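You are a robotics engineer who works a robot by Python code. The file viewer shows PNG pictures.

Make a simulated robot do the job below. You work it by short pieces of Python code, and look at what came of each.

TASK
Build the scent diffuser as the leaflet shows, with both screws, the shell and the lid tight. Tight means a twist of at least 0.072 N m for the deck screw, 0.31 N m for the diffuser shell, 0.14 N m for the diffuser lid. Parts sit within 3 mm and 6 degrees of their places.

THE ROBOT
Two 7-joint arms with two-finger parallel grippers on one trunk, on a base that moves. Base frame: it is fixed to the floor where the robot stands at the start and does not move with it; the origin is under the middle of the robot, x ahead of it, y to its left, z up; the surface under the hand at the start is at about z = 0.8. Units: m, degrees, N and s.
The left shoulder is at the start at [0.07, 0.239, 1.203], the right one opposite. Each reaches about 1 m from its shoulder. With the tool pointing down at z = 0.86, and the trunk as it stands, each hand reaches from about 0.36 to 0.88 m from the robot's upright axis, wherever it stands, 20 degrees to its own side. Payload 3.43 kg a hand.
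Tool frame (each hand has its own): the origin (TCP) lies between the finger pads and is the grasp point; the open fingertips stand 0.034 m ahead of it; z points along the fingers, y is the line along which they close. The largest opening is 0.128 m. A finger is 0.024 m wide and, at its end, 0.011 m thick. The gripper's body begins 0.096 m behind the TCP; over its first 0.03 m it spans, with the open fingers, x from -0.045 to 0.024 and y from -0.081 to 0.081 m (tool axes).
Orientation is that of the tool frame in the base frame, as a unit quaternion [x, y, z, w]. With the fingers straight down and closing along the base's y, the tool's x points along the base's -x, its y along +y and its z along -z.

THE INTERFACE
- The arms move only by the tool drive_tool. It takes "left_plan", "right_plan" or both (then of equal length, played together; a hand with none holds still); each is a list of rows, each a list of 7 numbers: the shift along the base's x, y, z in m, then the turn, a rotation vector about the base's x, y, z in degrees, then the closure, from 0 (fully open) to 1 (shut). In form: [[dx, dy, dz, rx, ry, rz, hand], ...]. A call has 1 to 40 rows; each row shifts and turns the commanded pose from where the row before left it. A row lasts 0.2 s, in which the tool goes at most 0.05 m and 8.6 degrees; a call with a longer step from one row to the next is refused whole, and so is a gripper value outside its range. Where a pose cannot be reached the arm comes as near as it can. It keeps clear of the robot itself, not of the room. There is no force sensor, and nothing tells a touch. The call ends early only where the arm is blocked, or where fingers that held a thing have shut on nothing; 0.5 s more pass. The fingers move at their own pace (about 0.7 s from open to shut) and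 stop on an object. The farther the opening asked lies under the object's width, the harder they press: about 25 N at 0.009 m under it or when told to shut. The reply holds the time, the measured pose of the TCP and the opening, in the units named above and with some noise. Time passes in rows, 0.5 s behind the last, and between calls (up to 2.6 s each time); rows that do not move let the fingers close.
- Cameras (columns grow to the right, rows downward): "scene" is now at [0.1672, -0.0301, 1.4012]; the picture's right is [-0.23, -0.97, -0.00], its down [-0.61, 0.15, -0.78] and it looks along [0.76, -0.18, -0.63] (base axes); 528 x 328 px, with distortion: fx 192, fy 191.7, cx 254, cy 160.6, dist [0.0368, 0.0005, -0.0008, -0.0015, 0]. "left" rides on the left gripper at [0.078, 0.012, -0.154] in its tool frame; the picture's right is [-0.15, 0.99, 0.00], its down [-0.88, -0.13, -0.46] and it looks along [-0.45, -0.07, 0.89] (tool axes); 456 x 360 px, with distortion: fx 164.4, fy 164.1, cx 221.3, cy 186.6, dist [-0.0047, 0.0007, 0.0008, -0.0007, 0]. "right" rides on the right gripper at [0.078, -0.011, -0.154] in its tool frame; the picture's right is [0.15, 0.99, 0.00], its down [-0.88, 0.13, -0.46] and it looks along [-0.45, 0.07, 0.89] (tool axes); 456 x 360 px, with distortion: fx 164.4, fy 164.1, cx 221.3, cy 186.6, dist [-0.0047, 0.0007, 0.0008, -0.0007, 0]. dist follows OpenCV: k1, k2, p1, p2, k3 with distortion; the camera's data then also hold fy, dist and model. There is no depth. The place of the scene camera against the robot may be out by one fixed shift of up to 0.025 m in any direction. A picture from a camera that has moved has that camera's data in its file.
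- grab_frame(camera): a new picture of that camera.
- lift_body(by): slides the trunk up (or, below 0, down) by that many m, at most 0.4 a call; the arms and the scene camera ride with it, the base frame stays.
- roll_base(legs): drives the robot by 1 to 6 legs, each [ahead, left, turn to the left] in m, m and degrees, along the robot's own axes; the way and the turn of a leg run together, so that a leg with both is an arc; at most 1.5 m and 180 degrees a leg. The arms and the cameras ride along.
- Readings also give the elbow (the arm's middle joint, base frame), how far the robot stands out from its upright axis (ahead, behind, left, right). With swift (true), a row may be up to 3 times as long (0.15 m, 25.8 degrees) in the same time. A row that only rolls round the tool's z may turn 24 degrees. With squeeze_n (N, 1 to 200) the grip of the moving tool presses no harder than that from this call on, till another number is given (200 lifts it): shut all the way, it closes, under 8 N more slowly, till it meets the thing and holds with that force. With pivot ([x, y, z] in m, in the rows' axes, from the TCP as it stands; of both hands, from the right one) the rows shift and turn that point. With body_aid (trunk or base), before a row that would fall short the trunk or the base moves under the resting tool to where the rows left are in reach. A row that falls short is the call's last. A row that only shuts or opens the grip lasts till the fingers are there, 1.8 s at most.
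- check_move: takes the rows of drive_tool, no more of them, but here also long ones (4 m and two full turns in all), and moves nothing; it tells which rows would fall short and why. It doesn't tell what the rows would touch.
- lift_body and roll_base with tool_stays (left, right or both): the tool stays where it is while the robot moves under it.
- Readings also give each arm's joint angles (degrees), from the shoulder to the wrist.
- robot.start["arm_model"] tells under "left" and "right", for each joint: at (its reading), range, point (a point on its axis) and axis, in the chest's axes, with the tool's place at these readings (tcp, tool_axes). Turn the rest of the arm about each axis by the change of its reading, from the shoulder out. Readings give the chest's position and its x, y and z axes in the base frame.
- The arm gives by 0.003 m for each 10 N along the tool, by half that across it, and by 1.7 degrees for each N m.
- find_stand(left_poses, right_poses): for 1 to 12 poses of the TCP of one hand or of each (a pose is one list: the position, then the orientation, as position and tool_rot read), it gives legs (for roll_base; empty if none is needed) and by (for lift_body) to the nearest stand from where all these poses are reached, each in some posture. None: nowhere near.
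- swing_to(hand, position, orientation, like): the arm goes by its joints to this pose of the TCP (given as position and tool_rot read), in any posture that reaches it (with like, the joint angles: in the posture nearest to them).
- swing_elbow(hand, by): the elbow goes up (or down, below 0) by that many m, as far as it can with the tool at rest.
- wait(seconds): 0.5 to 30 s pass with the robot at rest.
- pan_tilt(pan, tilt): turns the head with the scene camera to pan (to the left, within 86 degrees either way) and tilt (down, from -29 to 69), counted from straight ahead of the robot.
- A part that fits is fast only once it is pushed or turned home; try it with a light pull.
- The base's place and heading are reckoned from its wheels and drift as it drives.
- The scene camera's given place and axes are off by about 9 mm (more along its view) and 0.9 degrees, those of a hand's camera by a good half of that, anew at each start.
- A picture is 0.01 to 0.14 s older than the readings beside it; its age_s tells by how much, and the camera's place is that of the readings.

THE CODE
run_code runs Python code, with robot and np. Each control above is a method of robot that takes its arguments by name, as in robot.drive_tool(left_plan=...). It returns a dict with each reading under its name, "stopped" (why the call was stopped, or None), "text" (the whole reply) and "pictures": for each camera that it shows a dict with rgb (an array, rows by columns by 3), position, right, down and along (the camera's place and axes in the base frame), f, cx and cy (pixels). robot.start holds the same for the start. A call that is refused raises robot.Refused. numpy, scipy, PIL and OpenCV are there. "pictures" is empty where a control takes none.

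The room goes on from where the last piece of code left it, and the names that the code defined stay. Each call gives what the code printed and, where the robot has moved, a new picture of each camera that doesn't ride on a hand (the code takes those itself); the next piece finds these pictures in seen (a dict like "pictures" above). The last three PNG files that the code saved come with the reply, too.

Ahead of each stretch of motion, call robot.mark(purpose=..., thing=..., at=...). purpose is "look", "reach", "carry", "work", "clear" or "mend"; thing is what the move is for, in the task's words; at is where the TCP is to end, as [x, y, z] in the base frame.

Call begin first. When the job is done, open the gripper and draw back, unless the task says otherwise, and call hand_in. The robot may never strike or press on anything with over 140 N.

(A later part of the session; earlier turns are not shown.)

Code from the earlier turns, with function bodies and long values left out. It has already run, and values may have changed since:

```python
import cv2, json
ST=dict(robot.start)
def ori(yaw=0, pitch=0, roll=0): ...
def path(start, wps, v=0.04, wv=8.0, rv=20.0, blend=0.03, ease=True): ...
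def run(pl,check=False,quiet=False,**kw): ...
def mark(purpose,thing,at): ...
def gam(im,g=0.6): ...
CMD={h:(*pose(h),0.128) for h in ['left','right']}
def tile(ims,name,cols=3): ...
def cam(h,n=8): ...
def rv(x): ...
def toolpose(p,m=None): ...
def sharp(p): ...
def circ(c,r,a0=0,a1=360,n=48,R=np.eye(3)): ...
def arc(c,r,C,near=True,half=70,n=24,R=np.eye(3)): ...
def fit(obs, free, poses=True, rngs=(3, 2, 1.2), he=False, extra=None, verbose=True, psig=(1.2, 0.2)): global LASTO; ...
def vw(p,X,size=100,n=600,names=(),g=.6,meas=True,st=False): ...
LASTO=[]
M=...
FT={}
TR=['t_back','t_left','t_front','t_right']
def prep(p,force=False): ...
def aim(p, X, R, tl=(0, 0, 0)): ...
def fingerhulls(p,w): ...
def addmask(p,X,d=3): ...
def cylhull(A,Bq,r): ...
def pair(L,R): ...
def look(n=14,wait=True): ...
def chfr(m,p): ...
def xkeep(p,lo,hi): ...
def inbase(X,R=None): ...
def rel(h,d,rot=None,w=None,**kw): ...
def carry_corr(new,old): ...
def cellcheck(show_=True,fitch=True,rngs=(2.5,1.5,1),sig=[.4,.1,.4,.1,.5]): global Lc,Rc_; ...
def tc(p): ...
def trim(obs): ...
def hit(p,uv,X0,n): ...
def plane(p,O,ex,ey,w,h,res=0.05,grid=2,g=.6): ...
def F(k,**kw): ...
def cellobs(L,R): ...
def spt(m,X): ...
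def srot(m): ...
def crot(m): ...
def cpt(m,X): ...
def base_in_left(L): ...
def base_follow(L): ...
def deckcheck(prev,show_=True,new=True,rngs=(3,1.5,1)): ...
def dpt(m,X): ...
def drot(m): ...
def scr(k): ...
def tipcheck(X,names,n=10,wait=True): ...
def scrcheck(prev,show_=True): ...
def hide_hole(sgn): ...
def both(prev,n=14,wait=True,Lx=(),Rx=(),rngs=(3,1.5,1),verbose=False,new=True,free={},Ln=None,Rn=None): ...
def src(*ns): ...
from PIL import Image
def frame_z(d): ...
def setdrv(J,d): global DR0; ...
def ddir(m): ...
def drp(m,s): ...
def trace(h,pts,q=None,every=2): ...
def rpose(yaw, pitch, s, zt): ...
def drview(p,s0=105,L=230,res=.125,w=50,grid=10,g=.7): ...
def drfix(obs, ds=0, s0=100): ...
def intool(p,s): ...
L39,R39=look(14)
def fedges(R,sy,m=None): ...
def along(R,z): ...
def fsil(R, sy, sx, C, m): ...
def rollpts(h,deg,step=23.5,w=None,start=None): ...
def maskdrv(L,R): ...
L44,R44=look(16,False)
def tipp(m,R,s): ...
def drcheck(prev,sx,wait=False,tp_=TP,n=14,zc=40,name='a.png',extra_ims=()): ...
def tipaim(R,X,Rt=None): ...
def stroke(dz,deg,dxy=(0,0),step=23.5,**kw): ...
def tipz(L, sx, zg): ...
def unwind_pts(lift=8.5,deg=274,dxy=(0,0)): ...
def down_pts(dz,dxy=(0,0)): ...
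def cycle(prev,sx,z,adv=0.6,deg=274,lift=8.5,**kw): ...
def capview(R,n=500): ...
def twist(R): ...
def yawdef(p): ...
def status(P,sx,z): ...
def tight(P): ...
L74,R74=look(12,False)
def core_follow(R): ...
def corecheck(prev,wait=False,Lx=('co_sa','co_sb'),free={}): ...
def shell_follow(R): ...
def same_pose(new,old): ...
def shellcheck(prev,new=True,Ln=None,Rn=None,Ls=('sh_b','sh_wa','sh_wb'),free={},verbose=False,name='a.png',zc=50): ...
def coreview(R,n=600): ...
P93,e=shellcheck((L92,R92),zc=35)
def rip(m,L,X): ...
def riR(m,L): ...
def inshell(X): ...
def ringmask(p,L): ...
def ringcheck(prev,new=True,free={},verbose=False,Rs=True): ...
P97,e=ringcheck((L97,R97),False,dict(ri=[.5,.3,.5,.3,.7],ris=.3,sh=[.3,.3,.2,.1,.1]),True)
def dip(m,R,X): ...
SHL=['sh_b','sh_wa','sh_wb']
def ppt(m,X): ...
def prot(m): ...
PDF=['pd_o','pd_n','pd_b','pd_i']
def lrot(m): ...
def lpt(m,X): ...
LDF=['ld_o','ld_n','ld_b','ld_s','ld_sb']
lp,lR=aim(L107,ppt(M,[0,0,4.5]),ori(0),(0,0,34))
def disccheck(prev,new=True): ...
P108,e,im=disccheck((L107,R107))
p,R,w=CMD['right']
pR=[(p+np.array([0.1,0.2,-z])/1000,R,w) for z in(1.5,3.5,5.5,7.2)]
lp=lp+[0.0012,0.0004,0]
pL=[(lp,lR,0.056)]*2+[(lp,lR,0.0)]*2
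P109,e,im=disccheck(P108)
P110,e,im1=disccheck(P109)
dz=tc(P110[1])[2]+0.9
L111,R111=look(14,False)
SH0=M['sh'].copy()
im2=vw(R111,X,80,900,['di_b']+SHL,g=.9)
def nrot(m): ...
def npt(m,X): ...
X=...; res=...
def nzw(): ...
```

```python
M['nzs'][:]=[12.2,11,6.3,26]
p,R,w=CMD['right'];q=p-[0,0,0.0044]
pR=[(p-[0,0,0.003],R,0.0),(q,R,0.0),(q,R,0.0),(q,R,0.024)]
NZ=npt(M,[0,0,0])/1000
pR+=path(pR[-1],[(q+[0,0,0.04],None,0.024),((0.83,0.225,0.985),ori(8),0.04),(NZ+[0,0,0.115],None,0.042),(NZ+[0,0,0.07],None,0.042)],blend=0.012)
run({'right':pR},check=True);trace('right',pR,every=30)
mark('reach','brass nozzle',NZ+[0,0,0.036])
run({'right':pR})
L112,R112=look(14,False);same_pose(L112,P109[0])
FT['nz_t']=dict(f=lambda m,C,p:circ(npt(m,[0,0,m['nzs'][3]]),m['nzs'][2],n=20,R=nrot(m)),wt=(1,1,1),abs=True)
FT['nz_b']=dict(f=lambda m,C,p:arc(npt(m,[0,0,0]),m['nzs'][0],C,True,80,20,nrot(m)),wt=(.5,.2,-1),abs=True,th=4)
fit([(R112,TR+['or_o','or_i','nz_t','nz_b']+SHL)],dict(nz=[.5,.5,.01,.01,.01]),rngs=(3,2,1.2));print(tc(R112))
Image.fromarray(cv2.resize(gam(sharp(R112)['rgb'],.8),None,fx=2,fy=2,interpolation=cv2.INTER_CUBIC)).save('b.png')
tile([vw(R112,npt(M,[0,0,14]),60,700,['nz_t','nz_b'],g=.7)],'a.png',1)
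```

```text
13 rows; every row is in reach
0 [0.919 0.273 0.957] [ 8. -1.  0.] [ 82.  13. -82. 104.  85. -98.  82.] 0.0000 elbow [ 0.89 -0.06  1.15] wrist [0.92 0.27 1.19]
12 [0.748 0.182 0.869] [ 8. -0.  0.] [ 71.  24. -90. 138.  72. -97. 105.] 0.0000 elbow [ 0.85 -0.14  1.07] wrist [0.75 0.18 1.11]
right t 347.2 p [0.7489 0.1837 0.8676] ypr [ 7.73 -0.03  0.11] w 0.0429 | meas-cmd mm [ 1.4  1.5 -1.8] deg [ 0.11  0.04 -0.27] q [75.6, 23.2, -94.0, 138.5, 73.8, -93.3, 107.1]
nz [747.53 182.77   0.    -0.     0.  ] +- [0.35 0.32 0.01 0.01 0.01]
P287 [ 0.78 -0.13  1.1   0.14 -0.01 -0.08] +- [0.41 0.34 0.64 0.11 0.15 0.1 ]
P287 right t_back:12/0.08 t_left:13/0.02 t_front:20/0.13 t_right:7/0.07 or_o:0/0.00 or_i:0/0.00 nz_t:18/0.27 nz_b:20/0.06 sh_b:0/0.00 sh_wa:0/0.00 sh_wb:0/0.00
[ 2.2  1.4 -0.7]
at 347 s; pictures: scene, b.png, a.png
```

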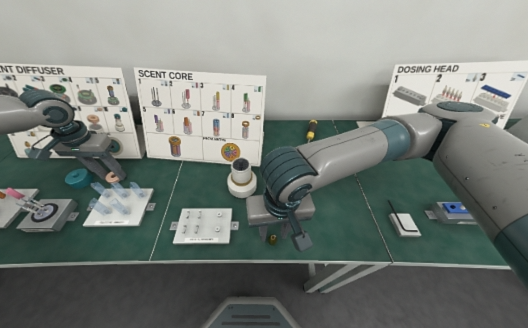

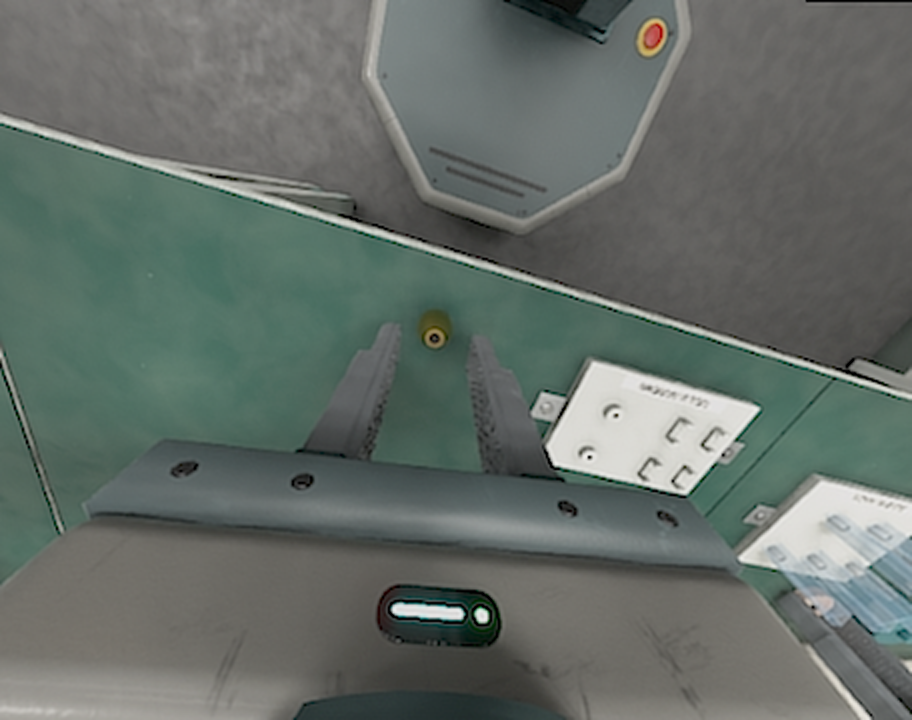

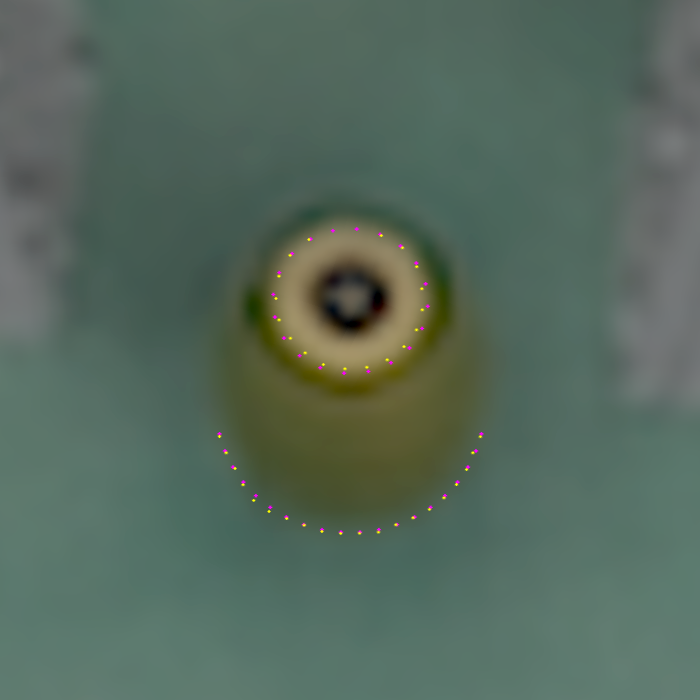

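```python
fit([(L112,PDF+LDF)],dict(pd=[1,1,.01,.01,.01]),rngs=(2,1.2,1))
tp,tR=toolpose(L112);PIL=(tR.T@(ppt(M,[0,0,0])-tp),tR.T@[0,0,1.]);print(PIL,tc(L112))
rp,rR=aim(R112,npt(M,[0,0,2.6]),ori(8),(0,0,34));rp+=[0.0003,0.0008,0];print(rp)
pR=path(CMD['right'],[(rp,rR,0.036)],v=0.012)
lp=CMD['left'][0]
pL=path(CMD['left'],[(lp+[0,0,0.105],None),(lp+[-0.002,-0.05,0.16],None),((0.935,0.50,1.0),None)])
run({'left':pL,'right':pR})
L113,R113=look(14,False);M[R113['key']]=M[R112['key']].copy()
fit([(R113,TR+['nz_t','nz_b'])],{},rngs=(3,2,1.2));tp,tR=toolpose(R113);print(tc(R113),tR.T@(npt(M,[0,0,0])-tp))
```

```text
pd [953.86 703.29   0.     0.    -0.  ] +- [0.34 0.21 0.01 0.01 0.01]
P286 [-0.84 -1.72 -1.53  0.08  0.07  0.01] +- [0.33 0.16 0.34 0.13 0.16 0.18]
P286 left pd_o:24/0.12 pd_n:19/0.14 pd_b:13/0.08 pd_i:23/0.14 ld_o:36/0.09 ld_n:24/0.11 ld_b:17/0.04 ld_s:14/0.18 ld_sb:14/0.13
(array([-0.5334, -0.0684, 37.5747]), array([ 0.0012,  0.0014, -1.    ])) [-0.7 -1.1 -1.5]
[0.7456 0.1822 0.8367]
left t 349.6 p [0.9366 0.4987 0.9992] ypr [-0.79  0.07  0.15] w 0.045 | meas-cmd mm [ 1.6 -1.3 -0.8] deg [ 0.15  0.17 -0.04] q [99.8, 50.4, -96.4, 116.5, 95.7, -88.3, 65.3]
right t 349.6 p [0.7456 0.1818 0.8363] ypr [ 8.34  0.17 -0.19] w 0.0368 | meas-cmd mm [ 0.  -0.4 -0.4] deg [ 0.08 -0.16  0.  ] q [72.4, 23.6, -97.0, 137.5, 68.5, -92.7, 105.8]
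P289 [ 0.61 -1.11 -0.02  0.05 -0.02 -0.18] +- [0.31 0.23 0.6  0.11 0.19 0.08]
P289 right t_back:0/0.00 t_left:6/0.02 t_front:20/0.07 t_right:8/0.06 nz_t:20/0.27 nz_b:2/0.17
[ 0.6 -1.5 -0.4] [-1.443   1.9623 36.878 ]
at 350 s; pictures: scene
```

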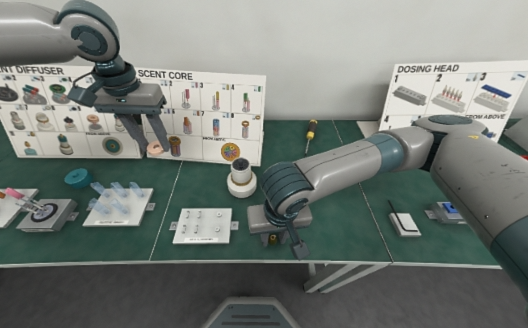

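```python
rp=rp+[0.0008,0.0014,-0.0003]
run({'right':[(rp,rR,0.034)]*2+[(rp,rR,0.0)]})
assert 0.019<ST['right_width']<0.027
R114=prep(cam('right',14));R114.pop('mask',None);M[R114['key']]=M[R113['key']].copy()
fit([(R114,TR)],{},rngs=(3,2,1.2),verbose=False);tp,tR=toolpose(R114);M['nz'][:2]=tp[:2]
fit([(R114,TR+['nz_t',F('nz_b',nomask=True)])],dict(nz=[1,1,.01,.01,.01]),rngs=(2,1.2,1));tp,tR=toolpose(R114)
NIR=(tR.T@(npt(M,[0,0,0])-tp),tR.T@[0,0,1.]);print(NIR)
Rp=ori(-0.8)@rv([0.08,-0.07,0]);print(Rp@PIL[1])
cp=(spt(M,[0,0,132.5])-Rp@PIL[0]-np.array([0.8,0.6,0.1]))/1000
pR=path(CMD['right'],[(rp+[0,-0.005,0.06],None),((0.80,0.08,0.96),None),((0.915,0.045,0.995),ori(8))])
pL=[CMD['left']]*3+path(CMD['left'],[(cp+[0,0,0.02],Rp),(cp,Rp)],v=0.032,blend=0.015)
mark('carry','pad',cp-[0,0,0.023])
run({'left':pL,'right':pR})
def follow(key,p,IN):
    tp,tR=toolpose(p);a=tp+tR@IN[0];d=tR@IN[1];M[key]=np.array([a[0],a[1],a[2]-M['zt'],-np.degrees(d[1]),np.degrees(d[0])])
L115,R115=look(14,False);carry_corr((L115,R115),P97);pair(L115,R115)
SHL2=['sh_b','sh_wa','sh_wb']
fit([(L115,TR+['or_o','or_i']+SHL2),(R115,TR+['or_o','or_i']+SHL2)],{},rngs=(3,2,1.2));follow('pd',L115,PIL)
print(inshell(ppt(M,[0,0,0])),tc(L115))
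peg=[spt(M,circ([0,0,z],r,n=n)[0]) for z,r,n in((128,6.9,20),(112,26.7,40))]
tile([vw(p,spt(M,[0,0,125]),90,900,PDF+peg,g=.8) for p in(L115,R115)],'a.png',2)
```

```text
right t 350.6 p [0.747  0.1831 0.8358] ypr [ 8.34 -0.08 -0.14] w 0.0241 | meas-cmd mm [ 0.6 -0.4 -0.6] deg [ 0.09  0.09 -0.  ] q [72.4, 23.2, -97.0, 137.0, 68.8, -92.7, 105.7]
nz [747.91 183.04   0.    -0.     0.  ] +- [0.44 0.43 0.01 0.01 0.01]
P290 [ 0.39  0.2  -0.28 -0.02 -0.05 -0.12] +- [0.46 0.44 0.75 0.12 0.19 0.12]
P290 right t_back:0/0.00 t_left:6/0.02 t_front:20/0.09 t_right:9/0.03 nz_t:20/0.25 nz_b:6/0.50
(array([-0.4822, -0.2531, 36.1229]), array([ 0.0007, -0.0029, -1.    ]))
[-0.0024  0.0028  1.    ]
left t 354.4 p [0.9204 0.272  0.9784] ypr [-0.54 -0.07 -0.15] w 0.045 | meas-cmd mm [ 0.7 -0.6  1.1] deg [-0.06  0.14  0.26] q [96.2, 21.6, -95.6, 111.1, 94.0, -84.7, 88.7]
right t 354.4 p [0.9185 0.0464 0.9944] ypr [ 7.98 -0.    0.  ] w 0.0241 | meas-cmd mm [ 3.5  1.4 -0.6] deg [-0.   -0.   -0.02] q [88.5, 43.5, -83.0, 119.3, 91.8, -95.6, 67.6]
P291 [-0.81  0.03 -0.68 -0.09 -0.02  0.1 ] +- [0.42 0.38 0.27 0.11 0.13 0.05]
P292 [ 0.06  0.81 -0.25 -0.03 -0.08 -0.11] +- [0.61 0.36 0.69 0.1  0.13 0.06]
P291 left t_back:20/0.09 t_left:10/0.15 t_front:5/0.08 t_right:13/0.16 or_o:13/0.07 or_i:14/0.07 sh_b:30/0.14 sh_wa:12/0.04 sh_wb:12/0.07
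P292 right t_back:20/0.05 t_left:13/0.05 t_front:20/0.09 t_right:13/0.03 or_o:10/0.31 or_i:10/0.08 sh_b:30/0.10 sh_wa:12/0.11 sh_wb:12/0.07
[ -0.9575  -1.2482 132.8381] [-0.1 -0.5  0.4]
at 354 s; pictures: scene, a.png
```

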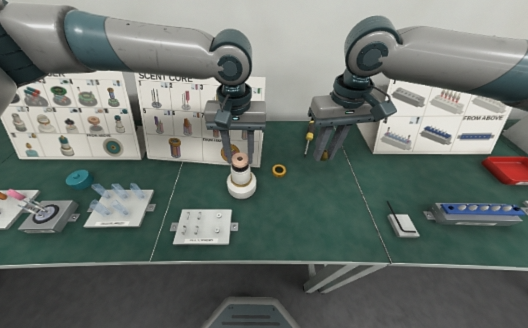

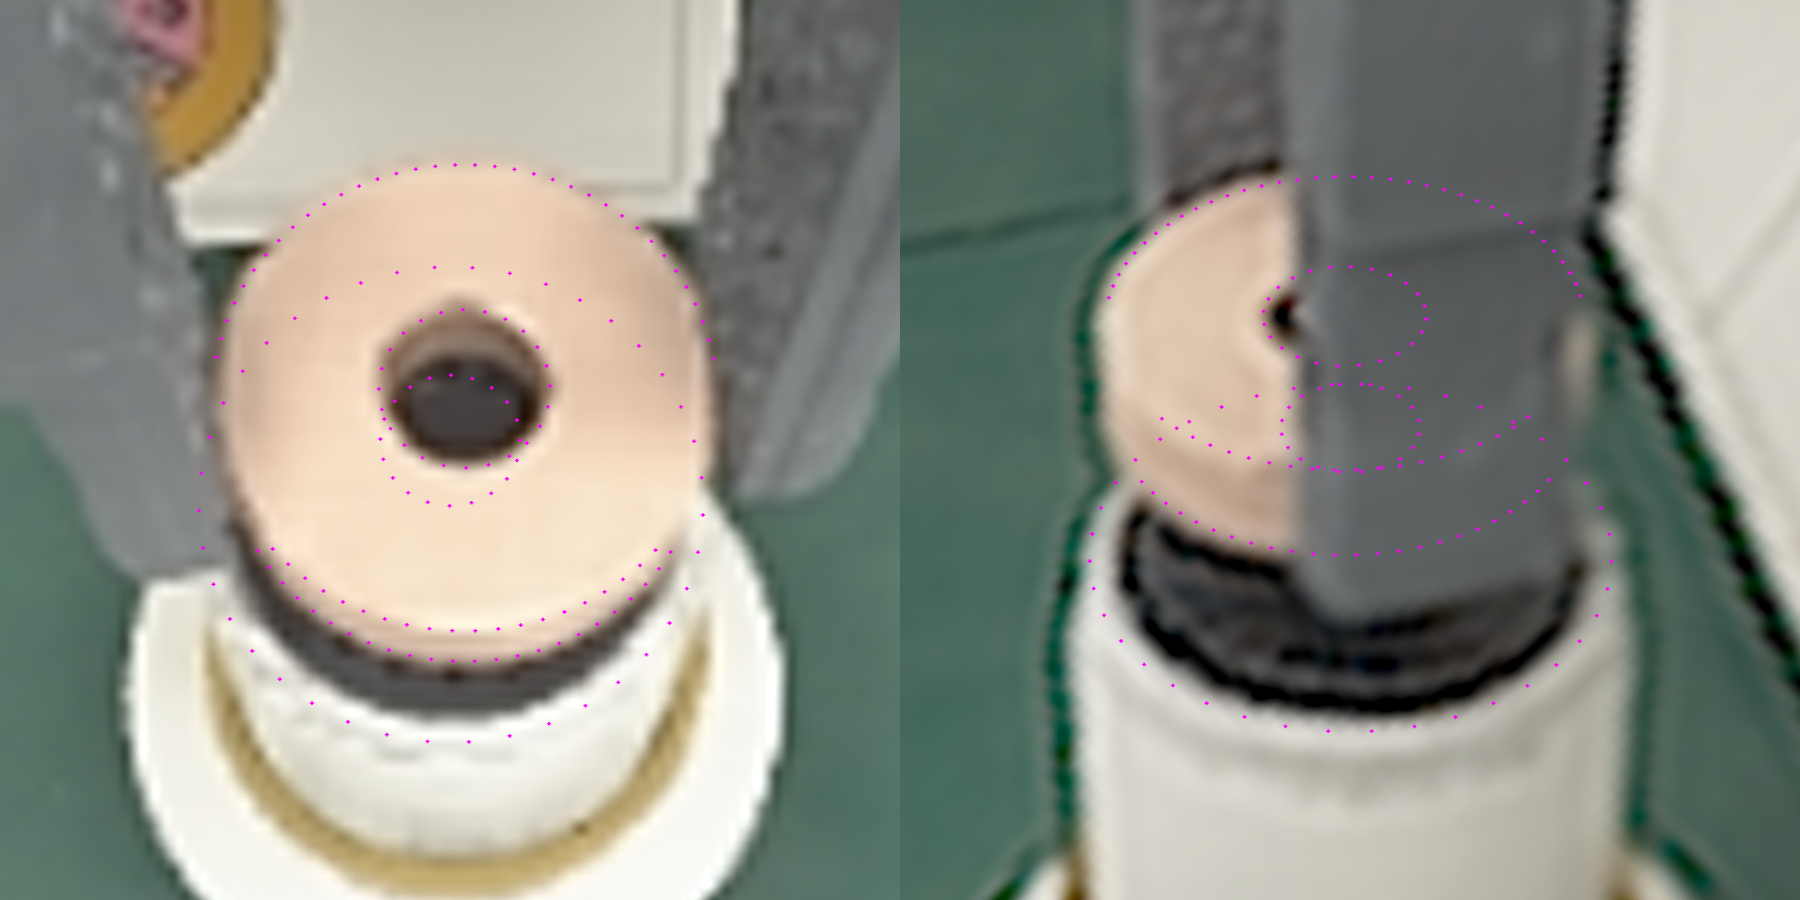

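```python
def lcheck(prev,key,IN,feats,zc,extra=(),Lm=None,size=90,free={},own=()):
    L,R=look(14,False);M[L['key']]=M[prev[0]['key']].copy();same_pose(R,prev[1]);pair(L,R)
    Lm=TR+['or_o','or_i']+SHL2 if Lm is None else Lm
    fit([(L,Lm),(R,TR+['or_o','or_i']+SHL2)],free,rngs=(3,2,1.2),verbose=False);follow(key,L,IN)
    tp,tR=toolpose(L);e=inshell(tp+tR@IN[0]);print(key,e.round(2),'tilt',M[key][3:].round(2),'tc',tc(L),'yawdef',np.round(yawdef(L),2),'sh',M['sh'].round(2),'n',sum(o['ok'].sum() for o in LASTO if o['p'] is L))
    tile([vw(p,spt(M,[0,0,zc]),size,900,list(feats)+list(extra),g=.8) for p in(L,R)],'a.png',2)
    return (L,R),e
rel('left',[0.8,0.9,-3.2],v=0.002)
P116,e=lcheck((L115,R115),'pd',PIL,PDF,125,peg)
```

```text
left t 355.4 p [0.9206 0.273  0.9736] ypr [-0.54 -0.    0.  ] w 0.045 | meas-cmd mm [ 0.1 -0.4 -0.5] deg [0.08 0.07 0.26] q [95.9, 21.8, -95.8, 111.0, 93.6, -84.6, 88.4]
pd [  0.06   0.5  129.37] tilt [-0.27 -0.09] tc [0.1 0.3 0.2] yawdef [0.31 0.26] sh [921.   272.45   7.9   -0.25   0.  ] n 127
at 355 s; pictures: scene, a.png
```

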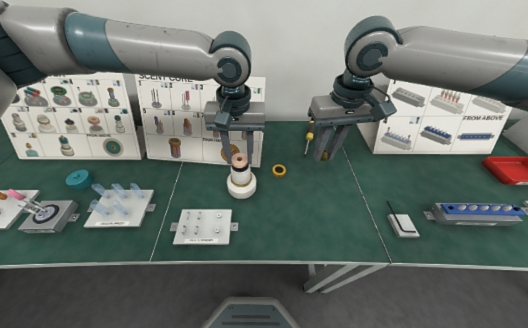

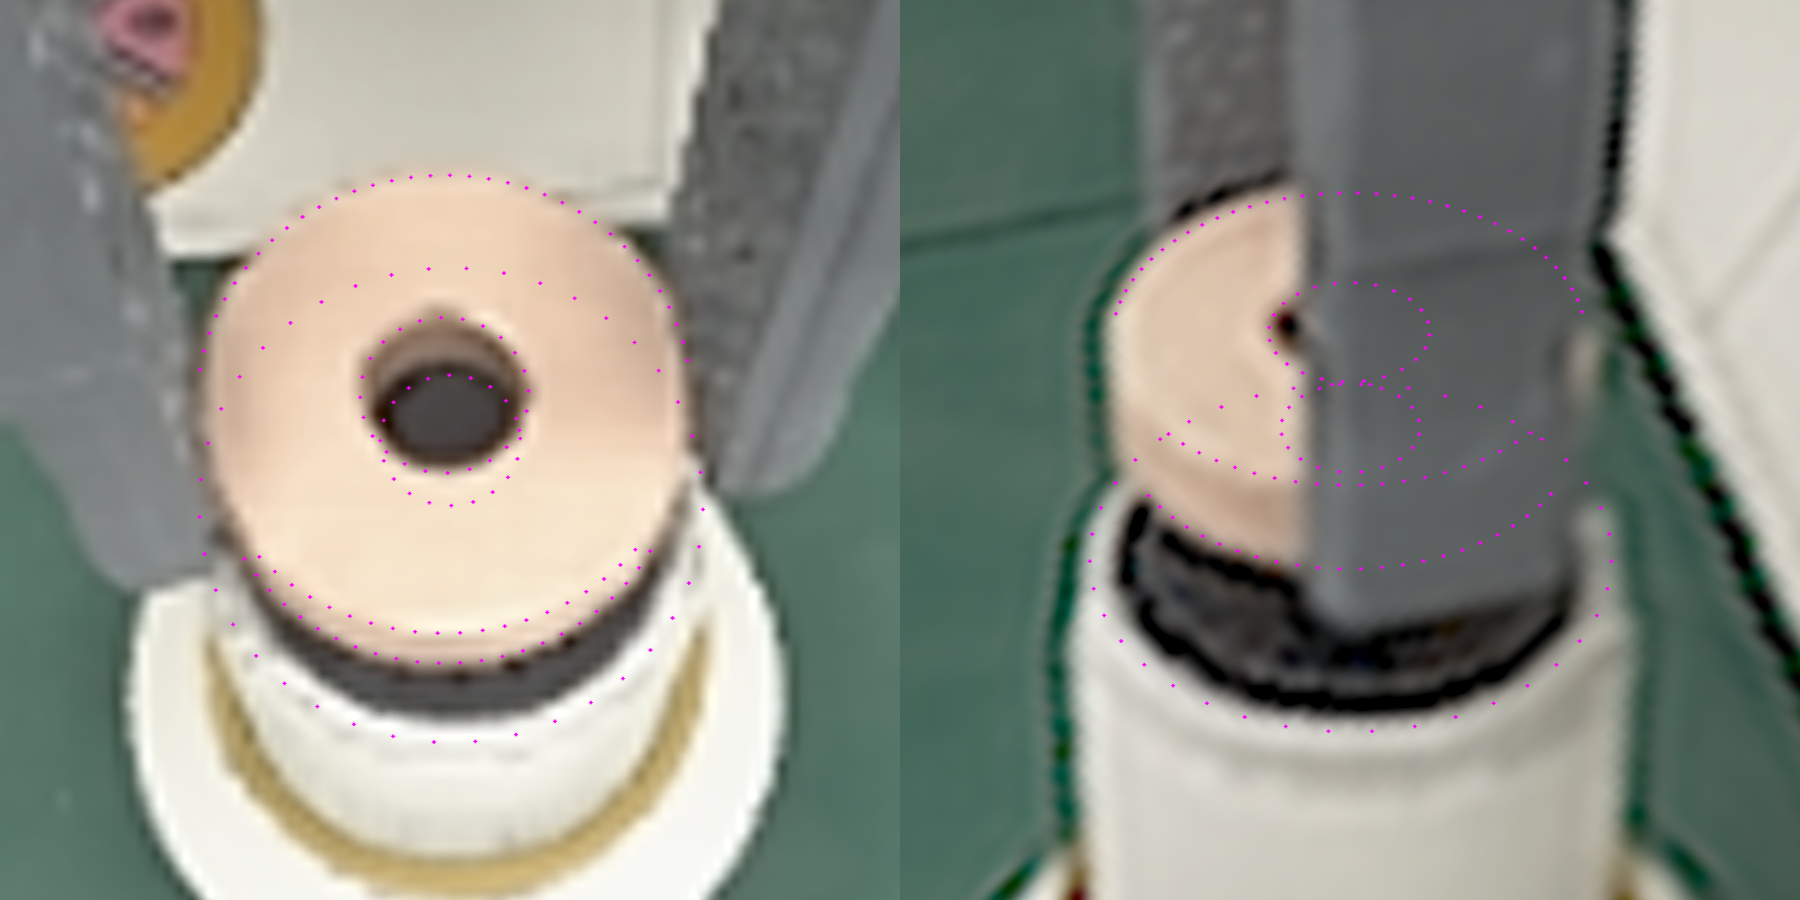

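```python
import inspect
P117,e=lcheck(P116,'pd',PIL,PDF,125,peg)
print(PDF,LDF,SHL2,TR)
```

```text
pd [  0.06   0.51 129.38] tilt [-0.28 -0.09] tc [0.1 0.3 0.2] yawdef [0.31 0.26] sh [921.   272.45   7.9   -0.25   0.  ] n 127
['pd_o', 'pd_n', 'pd_b', 'pd_i'] ['ld_o', 'ld_n', 'ld_b', 'ld_s', 'ld_sb'] ['sh_b', 'sh_wa', 'sh_wb'] ['t_back', 't_left', 't_front', 't_right']
at 355 s; pictures: a.png
```

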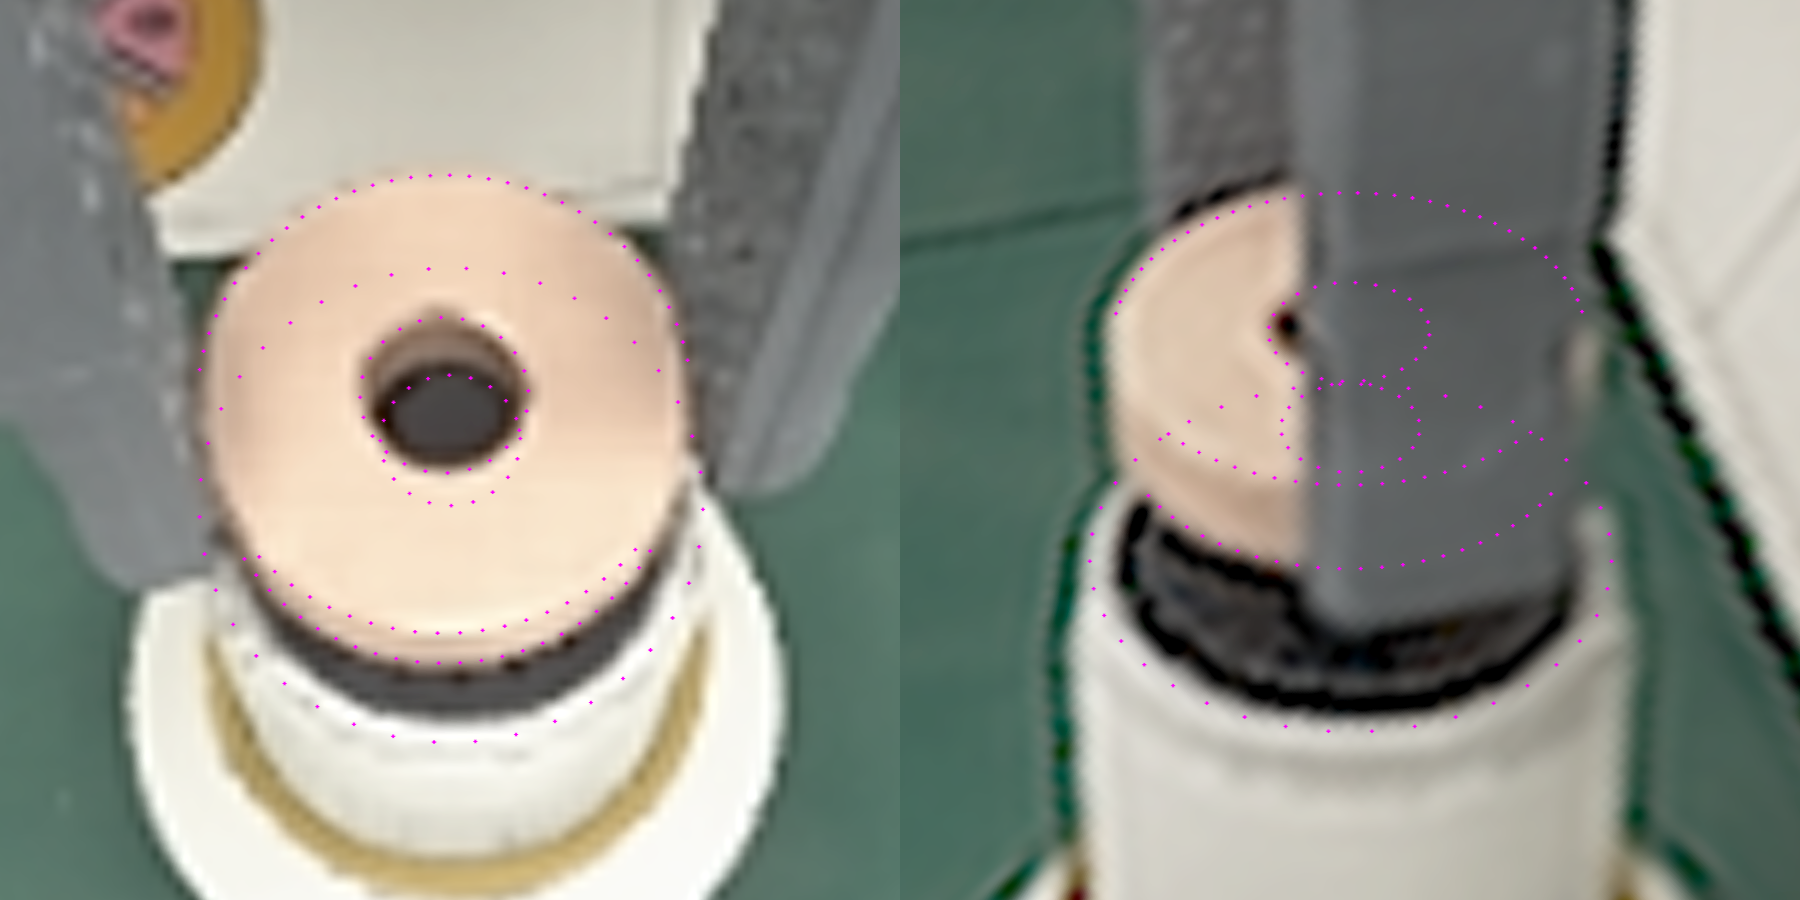

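```python
mark('carry','pad',CMD['left'][0]+[0,0,-.02])
rel('left',[0,-0.4,-8],v=0.003)
P118,e=lcheck(P117,'pd',PIL,PDF,120,peg)
```

```text
left t 356.7 p [0.9201 0.273  0.9658] ypr [-0.64  0.04 -0.11] w 0.045 | meas-cmd mm [-0.4 -0.  -0.3] deg [-0.03  0.03  0.15] q [96.2, 21.6, -97.2, 111.1, 93.4, -83.2, 88.7]
pd [ -0.77   0.01 120.87] tilt [-0.33 -0.1 ] tc [-0.7  0.2 -0.3] yawdef [0.33 0.15] sh [921.   272.45   7.9   -0.25   0.  ] n 125
at 357 s; pictures: scene, a.png
```

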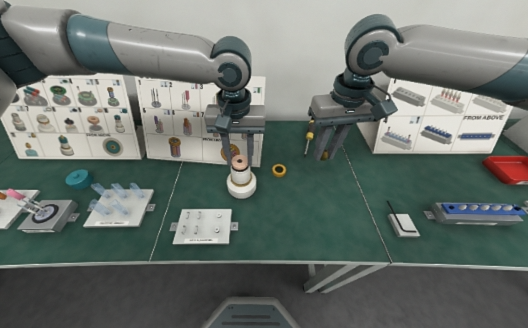

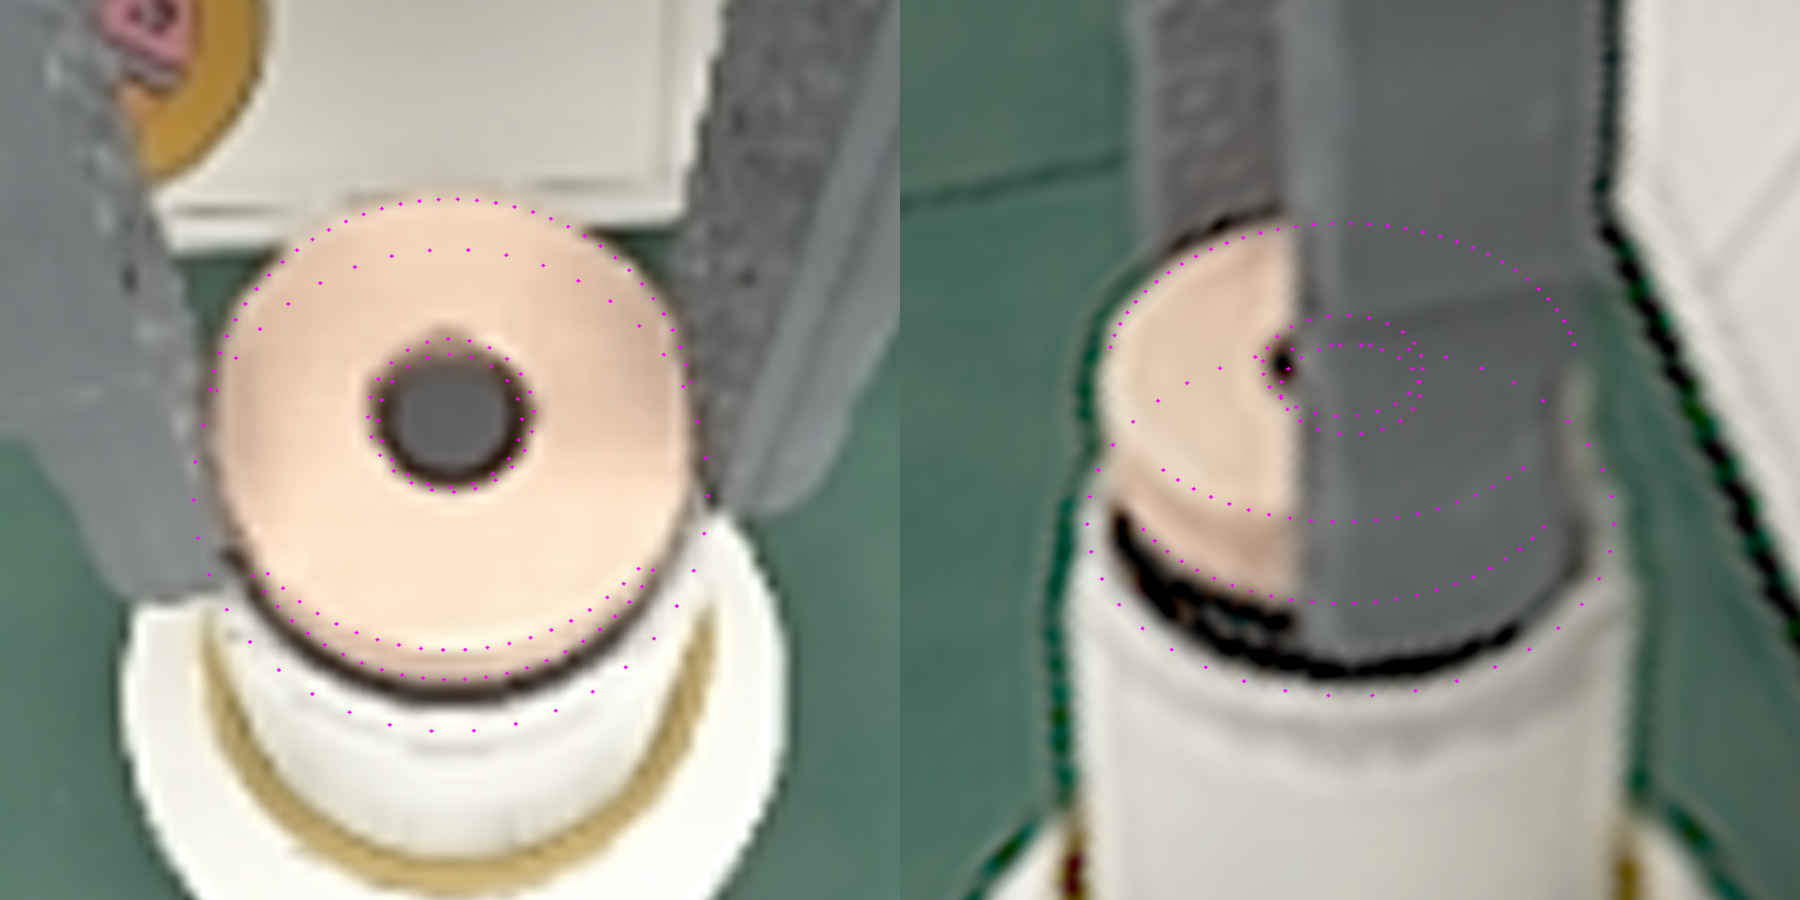

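```python
rel('left',[0.6,0,-12.3],v=0.004)
P119,e=lcheck(P118,'pd',PIL,PDF,115,peg)
```

```text
left t 358.1 p [0.9202 0.2714 0.9545] ypr [-0.54  0.04 -0.11] w 0.045 | meas-cmd mm [-0.8 -1.7  0.7] deg [-0.03  0.03  0.26] q [95.1, 21.5, -97.8, 111.0, 92.2, -82.7, 88.7]
pd [ -0.72  -0.84 109.48] tilt [-0.29 -0.13] tc [-1.3 -0.8  0.6] yawdef [0.32 0.26] sh [921.   272.45   7.9   -0.25   0.  ] n 122
at 358 s; pictures: scene, a.png
```

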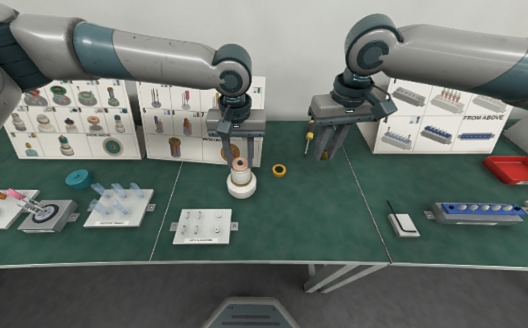

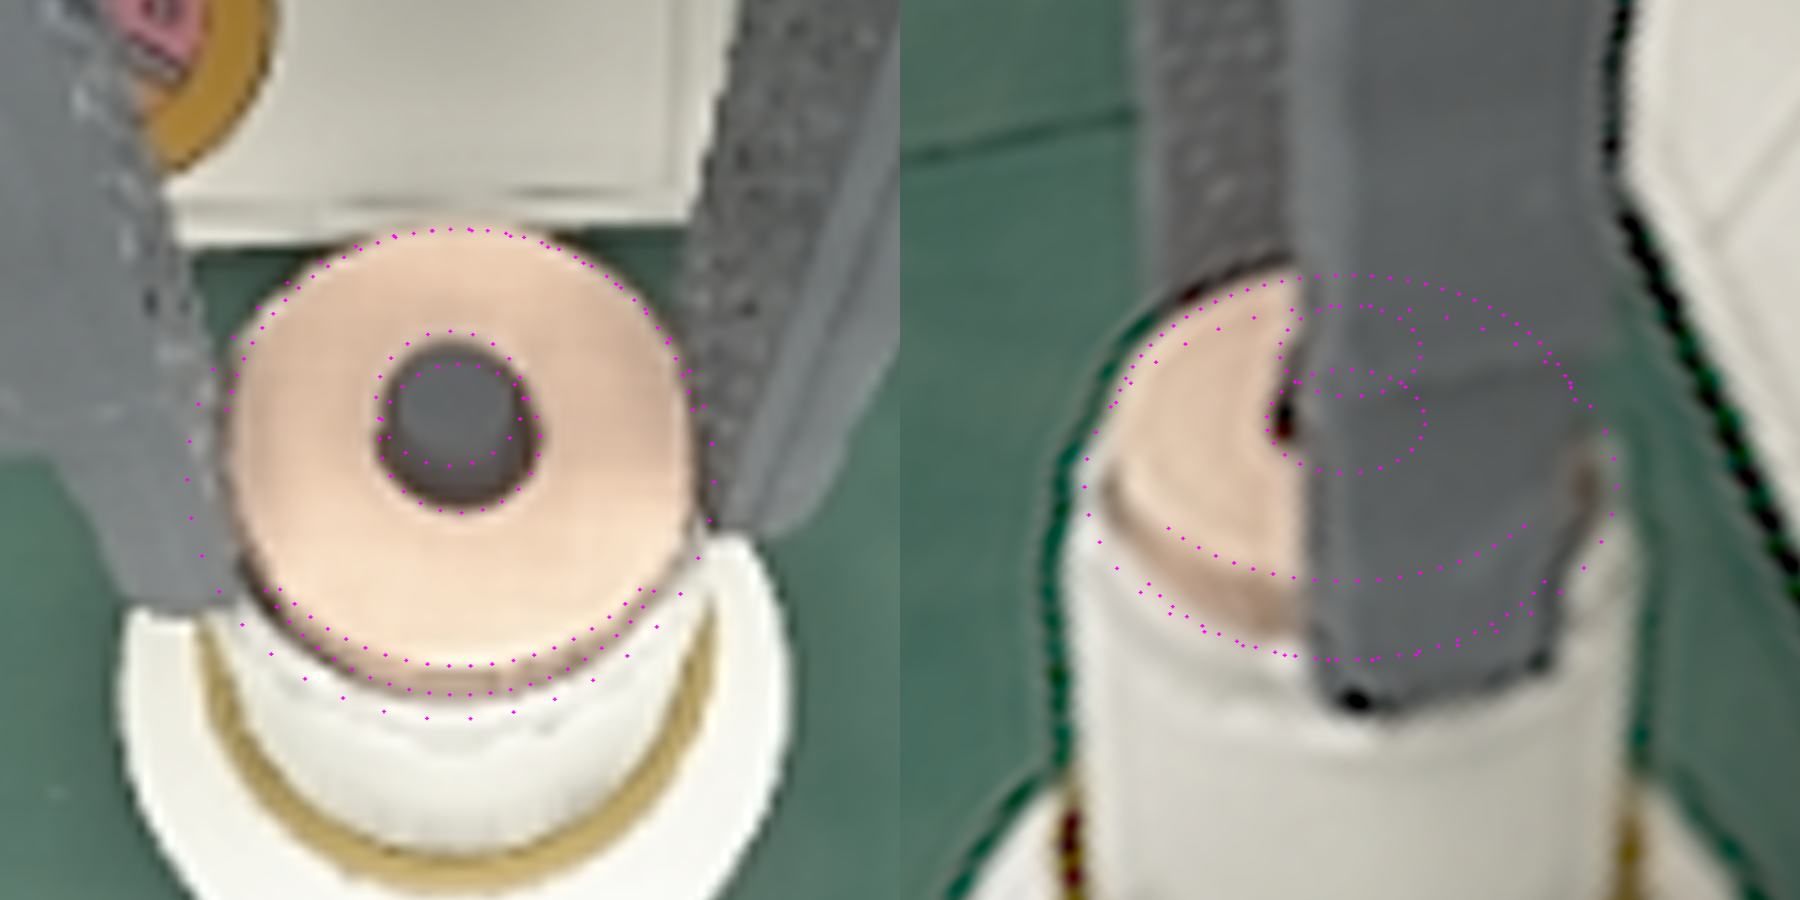

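```python
mark('work','pad',CMD['left'][0]+[0,0,-.001])
rel('left',[0.5,1.0,-5],v=0.003)
P120,e=lcheck(P119,'pd',PIL,PDF,115,peg)
```

```text
left t 358.8 p [0.9204 0.2718 0.9544] ypr [-0.64  0.04 -0.47] w 0.045 | meas-cmd mm [-1.1 -2.3  5.6] deg [-0.39  0.03  0.15] q [94.9, 21.8, -97.7, 110.9, 92.1, -82.4, 88.4]
pd [ -0.55  -0.76 109.5 ] tilt [-0.58 -0.08] tc [-1.6 -1.5  5.6] yawdef [0.3  0.15] sh [921.   272.45   7.9   -0.25   0.  ] n 121
at 359 s; pictures: scene, a.png
```

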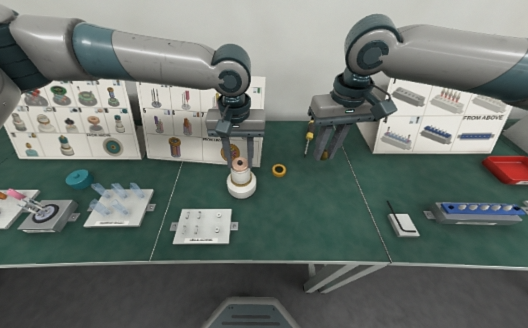

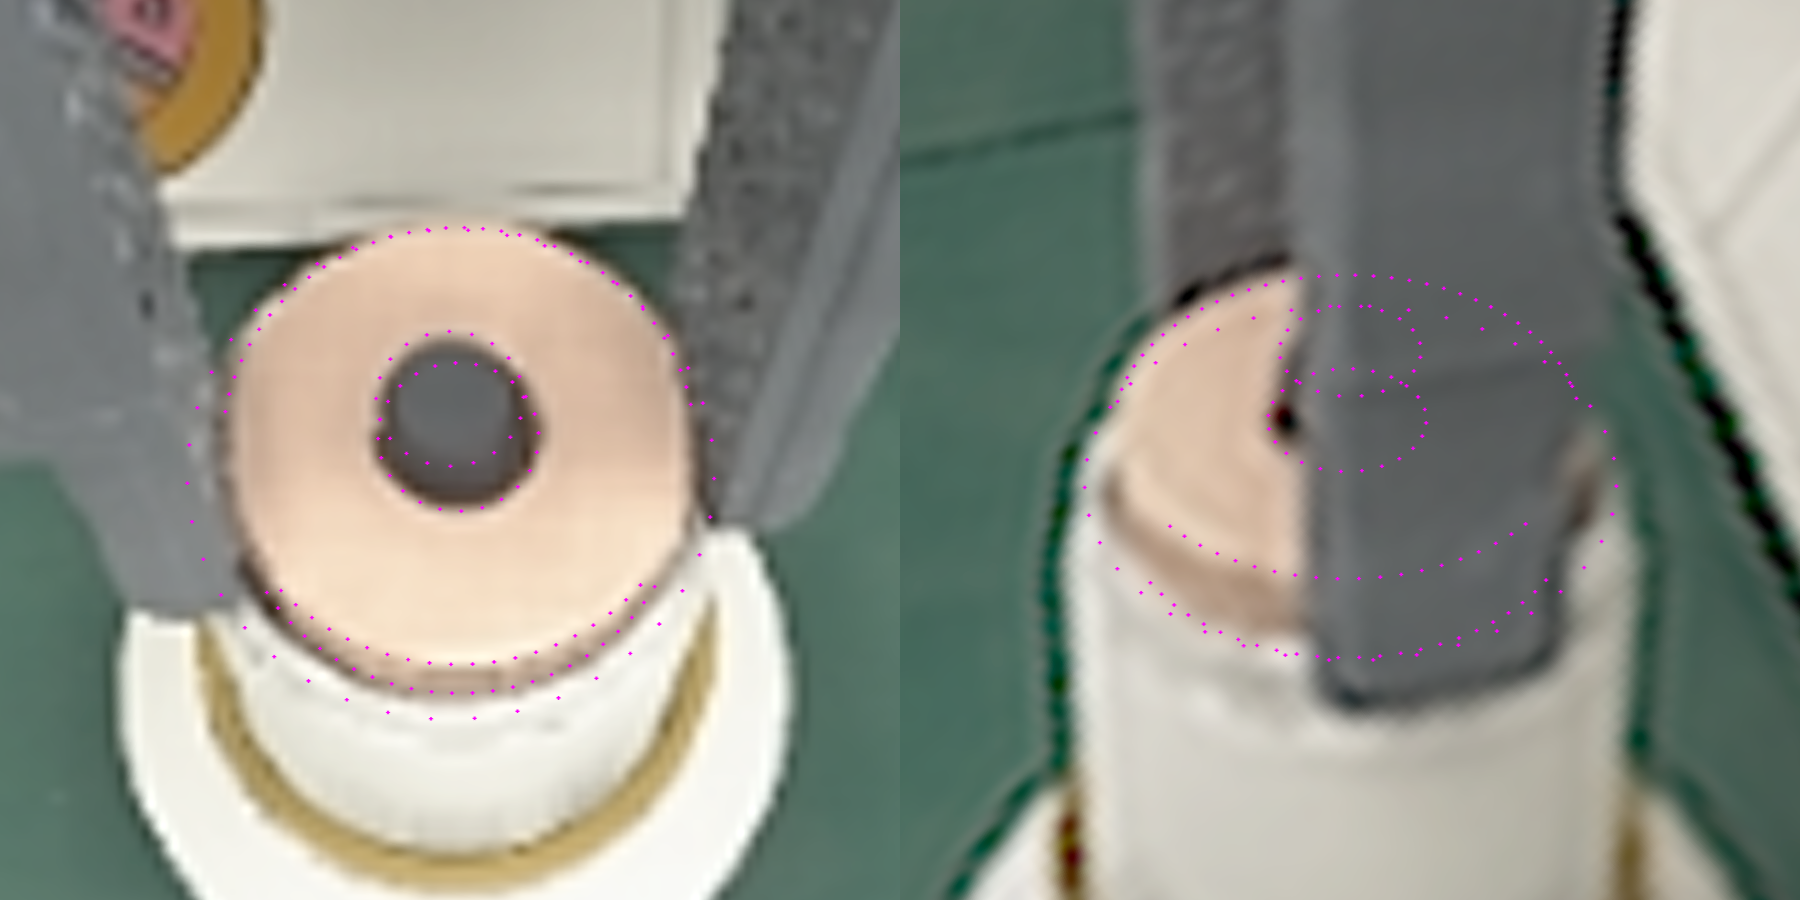

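```python
mark('clear','pad',CMD['left'][0]+[0,0,.005])
p,R,w=CMD['left'];p1=p+np.array([-1.0,-1.2,5.3])/1000
run({'left':[((p+p1)/2,R,0.0),(p1,R,0.0),(p1,R,0.0),(p1,R,0.06)]})
P121,e=lcheck(P120,'pd',PIL,PDF,115,peg)
print(M['ld'],M['lds'])
pts=path(CMD['left'],[(p1+[0,0,.04],R,0.066),(np.array([0.93,0.55,0.995]),ori(0),0.078),(np.array([0.942,0.79,0.97]),ori(0),0.078),(np.array([0.942,0.802,0.885]),ori(0),0.078)])
print(len(pts));trace('left',pts,np.array(ST['left_joints']) if 'left_joints' in ST else None)
```

```text
left t 359.9 p [0.9217 0.2725 0.953 ] ypr [-0.68 -0.04  0.11] w 0.0601 | meas-cmd mm [ 1.2 -0.3 -1.1] deg [0.19 0.11 0.12] q [95.1, 21.4, -97.8, 110.8, 92.2, -82.9, 88.6]
pd [  0.06   0.23 108.04] tilt [-0.05  0.01] tc [ 0.1  0.4 -1.2] yawdef [0.29 0.12] sh [921.   272.45   7.9   -0.25   0.  ] n 109
[942.0838 801.958   -0.0002  -0.0002  -0.    ] [29.5491 28.3449  7.1078 38.9448]
17
0 [0.921 0.273 0.976] [-1.  0. -0.] [ 97.  21. -97. 110.  94. -84.  88.] 0.0000 elbow [0.88 0.61 1.24] wrist [0.92 0.27 1.21]
2 [0.923 0.34  0.994] [-1.  0. -0.] [ 98.  30. -96. 114.  96. -85.  83.] 0.0000 elbow [0.85 0.67 1.25] wrist [0.92 0.34 1.23]
4 [0.926 0.42  0.995] [-0.  0. -0.] [ 99.  41. -97. 117.  95. -86.  76.] 0.0000 elbow [0.81 0.74 1.25] wrist [0.93 0.42 1.23]
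6 [0.928 0.499 0.995] [-0.  0. -0.] [ 99.  51. -97. 118.  95. -87.  66.] 0.0000 elbow [0.76 0.79 1.24] wrist [0.93 0.5  1.23]
8 [0.931 0.578 0.992] [ 0. -0.  0.] [ 99.  60. -98. 115.  94. -88.  55.] 0.0000 elbow [0.71 0.84 1.24] wrist [0.93 0.58 1.23]
10 [0.935 0.657 0.984] [ 0. -0.  0.] [ 99.  67. -98. 110.  93. -89.  43.] 0.0000 elbow [0.67 0.86 1.23] wrist [0.94 0.66 1.22]
12 [0.939 0.735 0.976] [ 0. -0.  0.] [ 98.  72. -99. 103.  92. -89.  31.] 0.0000 elbow [0.63 0.88 1.22] wrist [0.94 0.74 1.21]
14 [0.942 0.795 0.938] [ 0. -0.  0.] [  95.   74. -101.   96.   91.  -84.   22.] 0.0000 elbow [0.62 0.89 1.21] wrist [0.94 0.79 1.17]
16 [0.942 0.802 0.885] [ 0. -0.  0.] [  90.   74. -103.   94.   89.  -78.   20.] 0.0000 elbow [0.62 0.89 1.19] wrist [0.94 0.8  1.12]
at 360 s; pictures: scene, a.png
```

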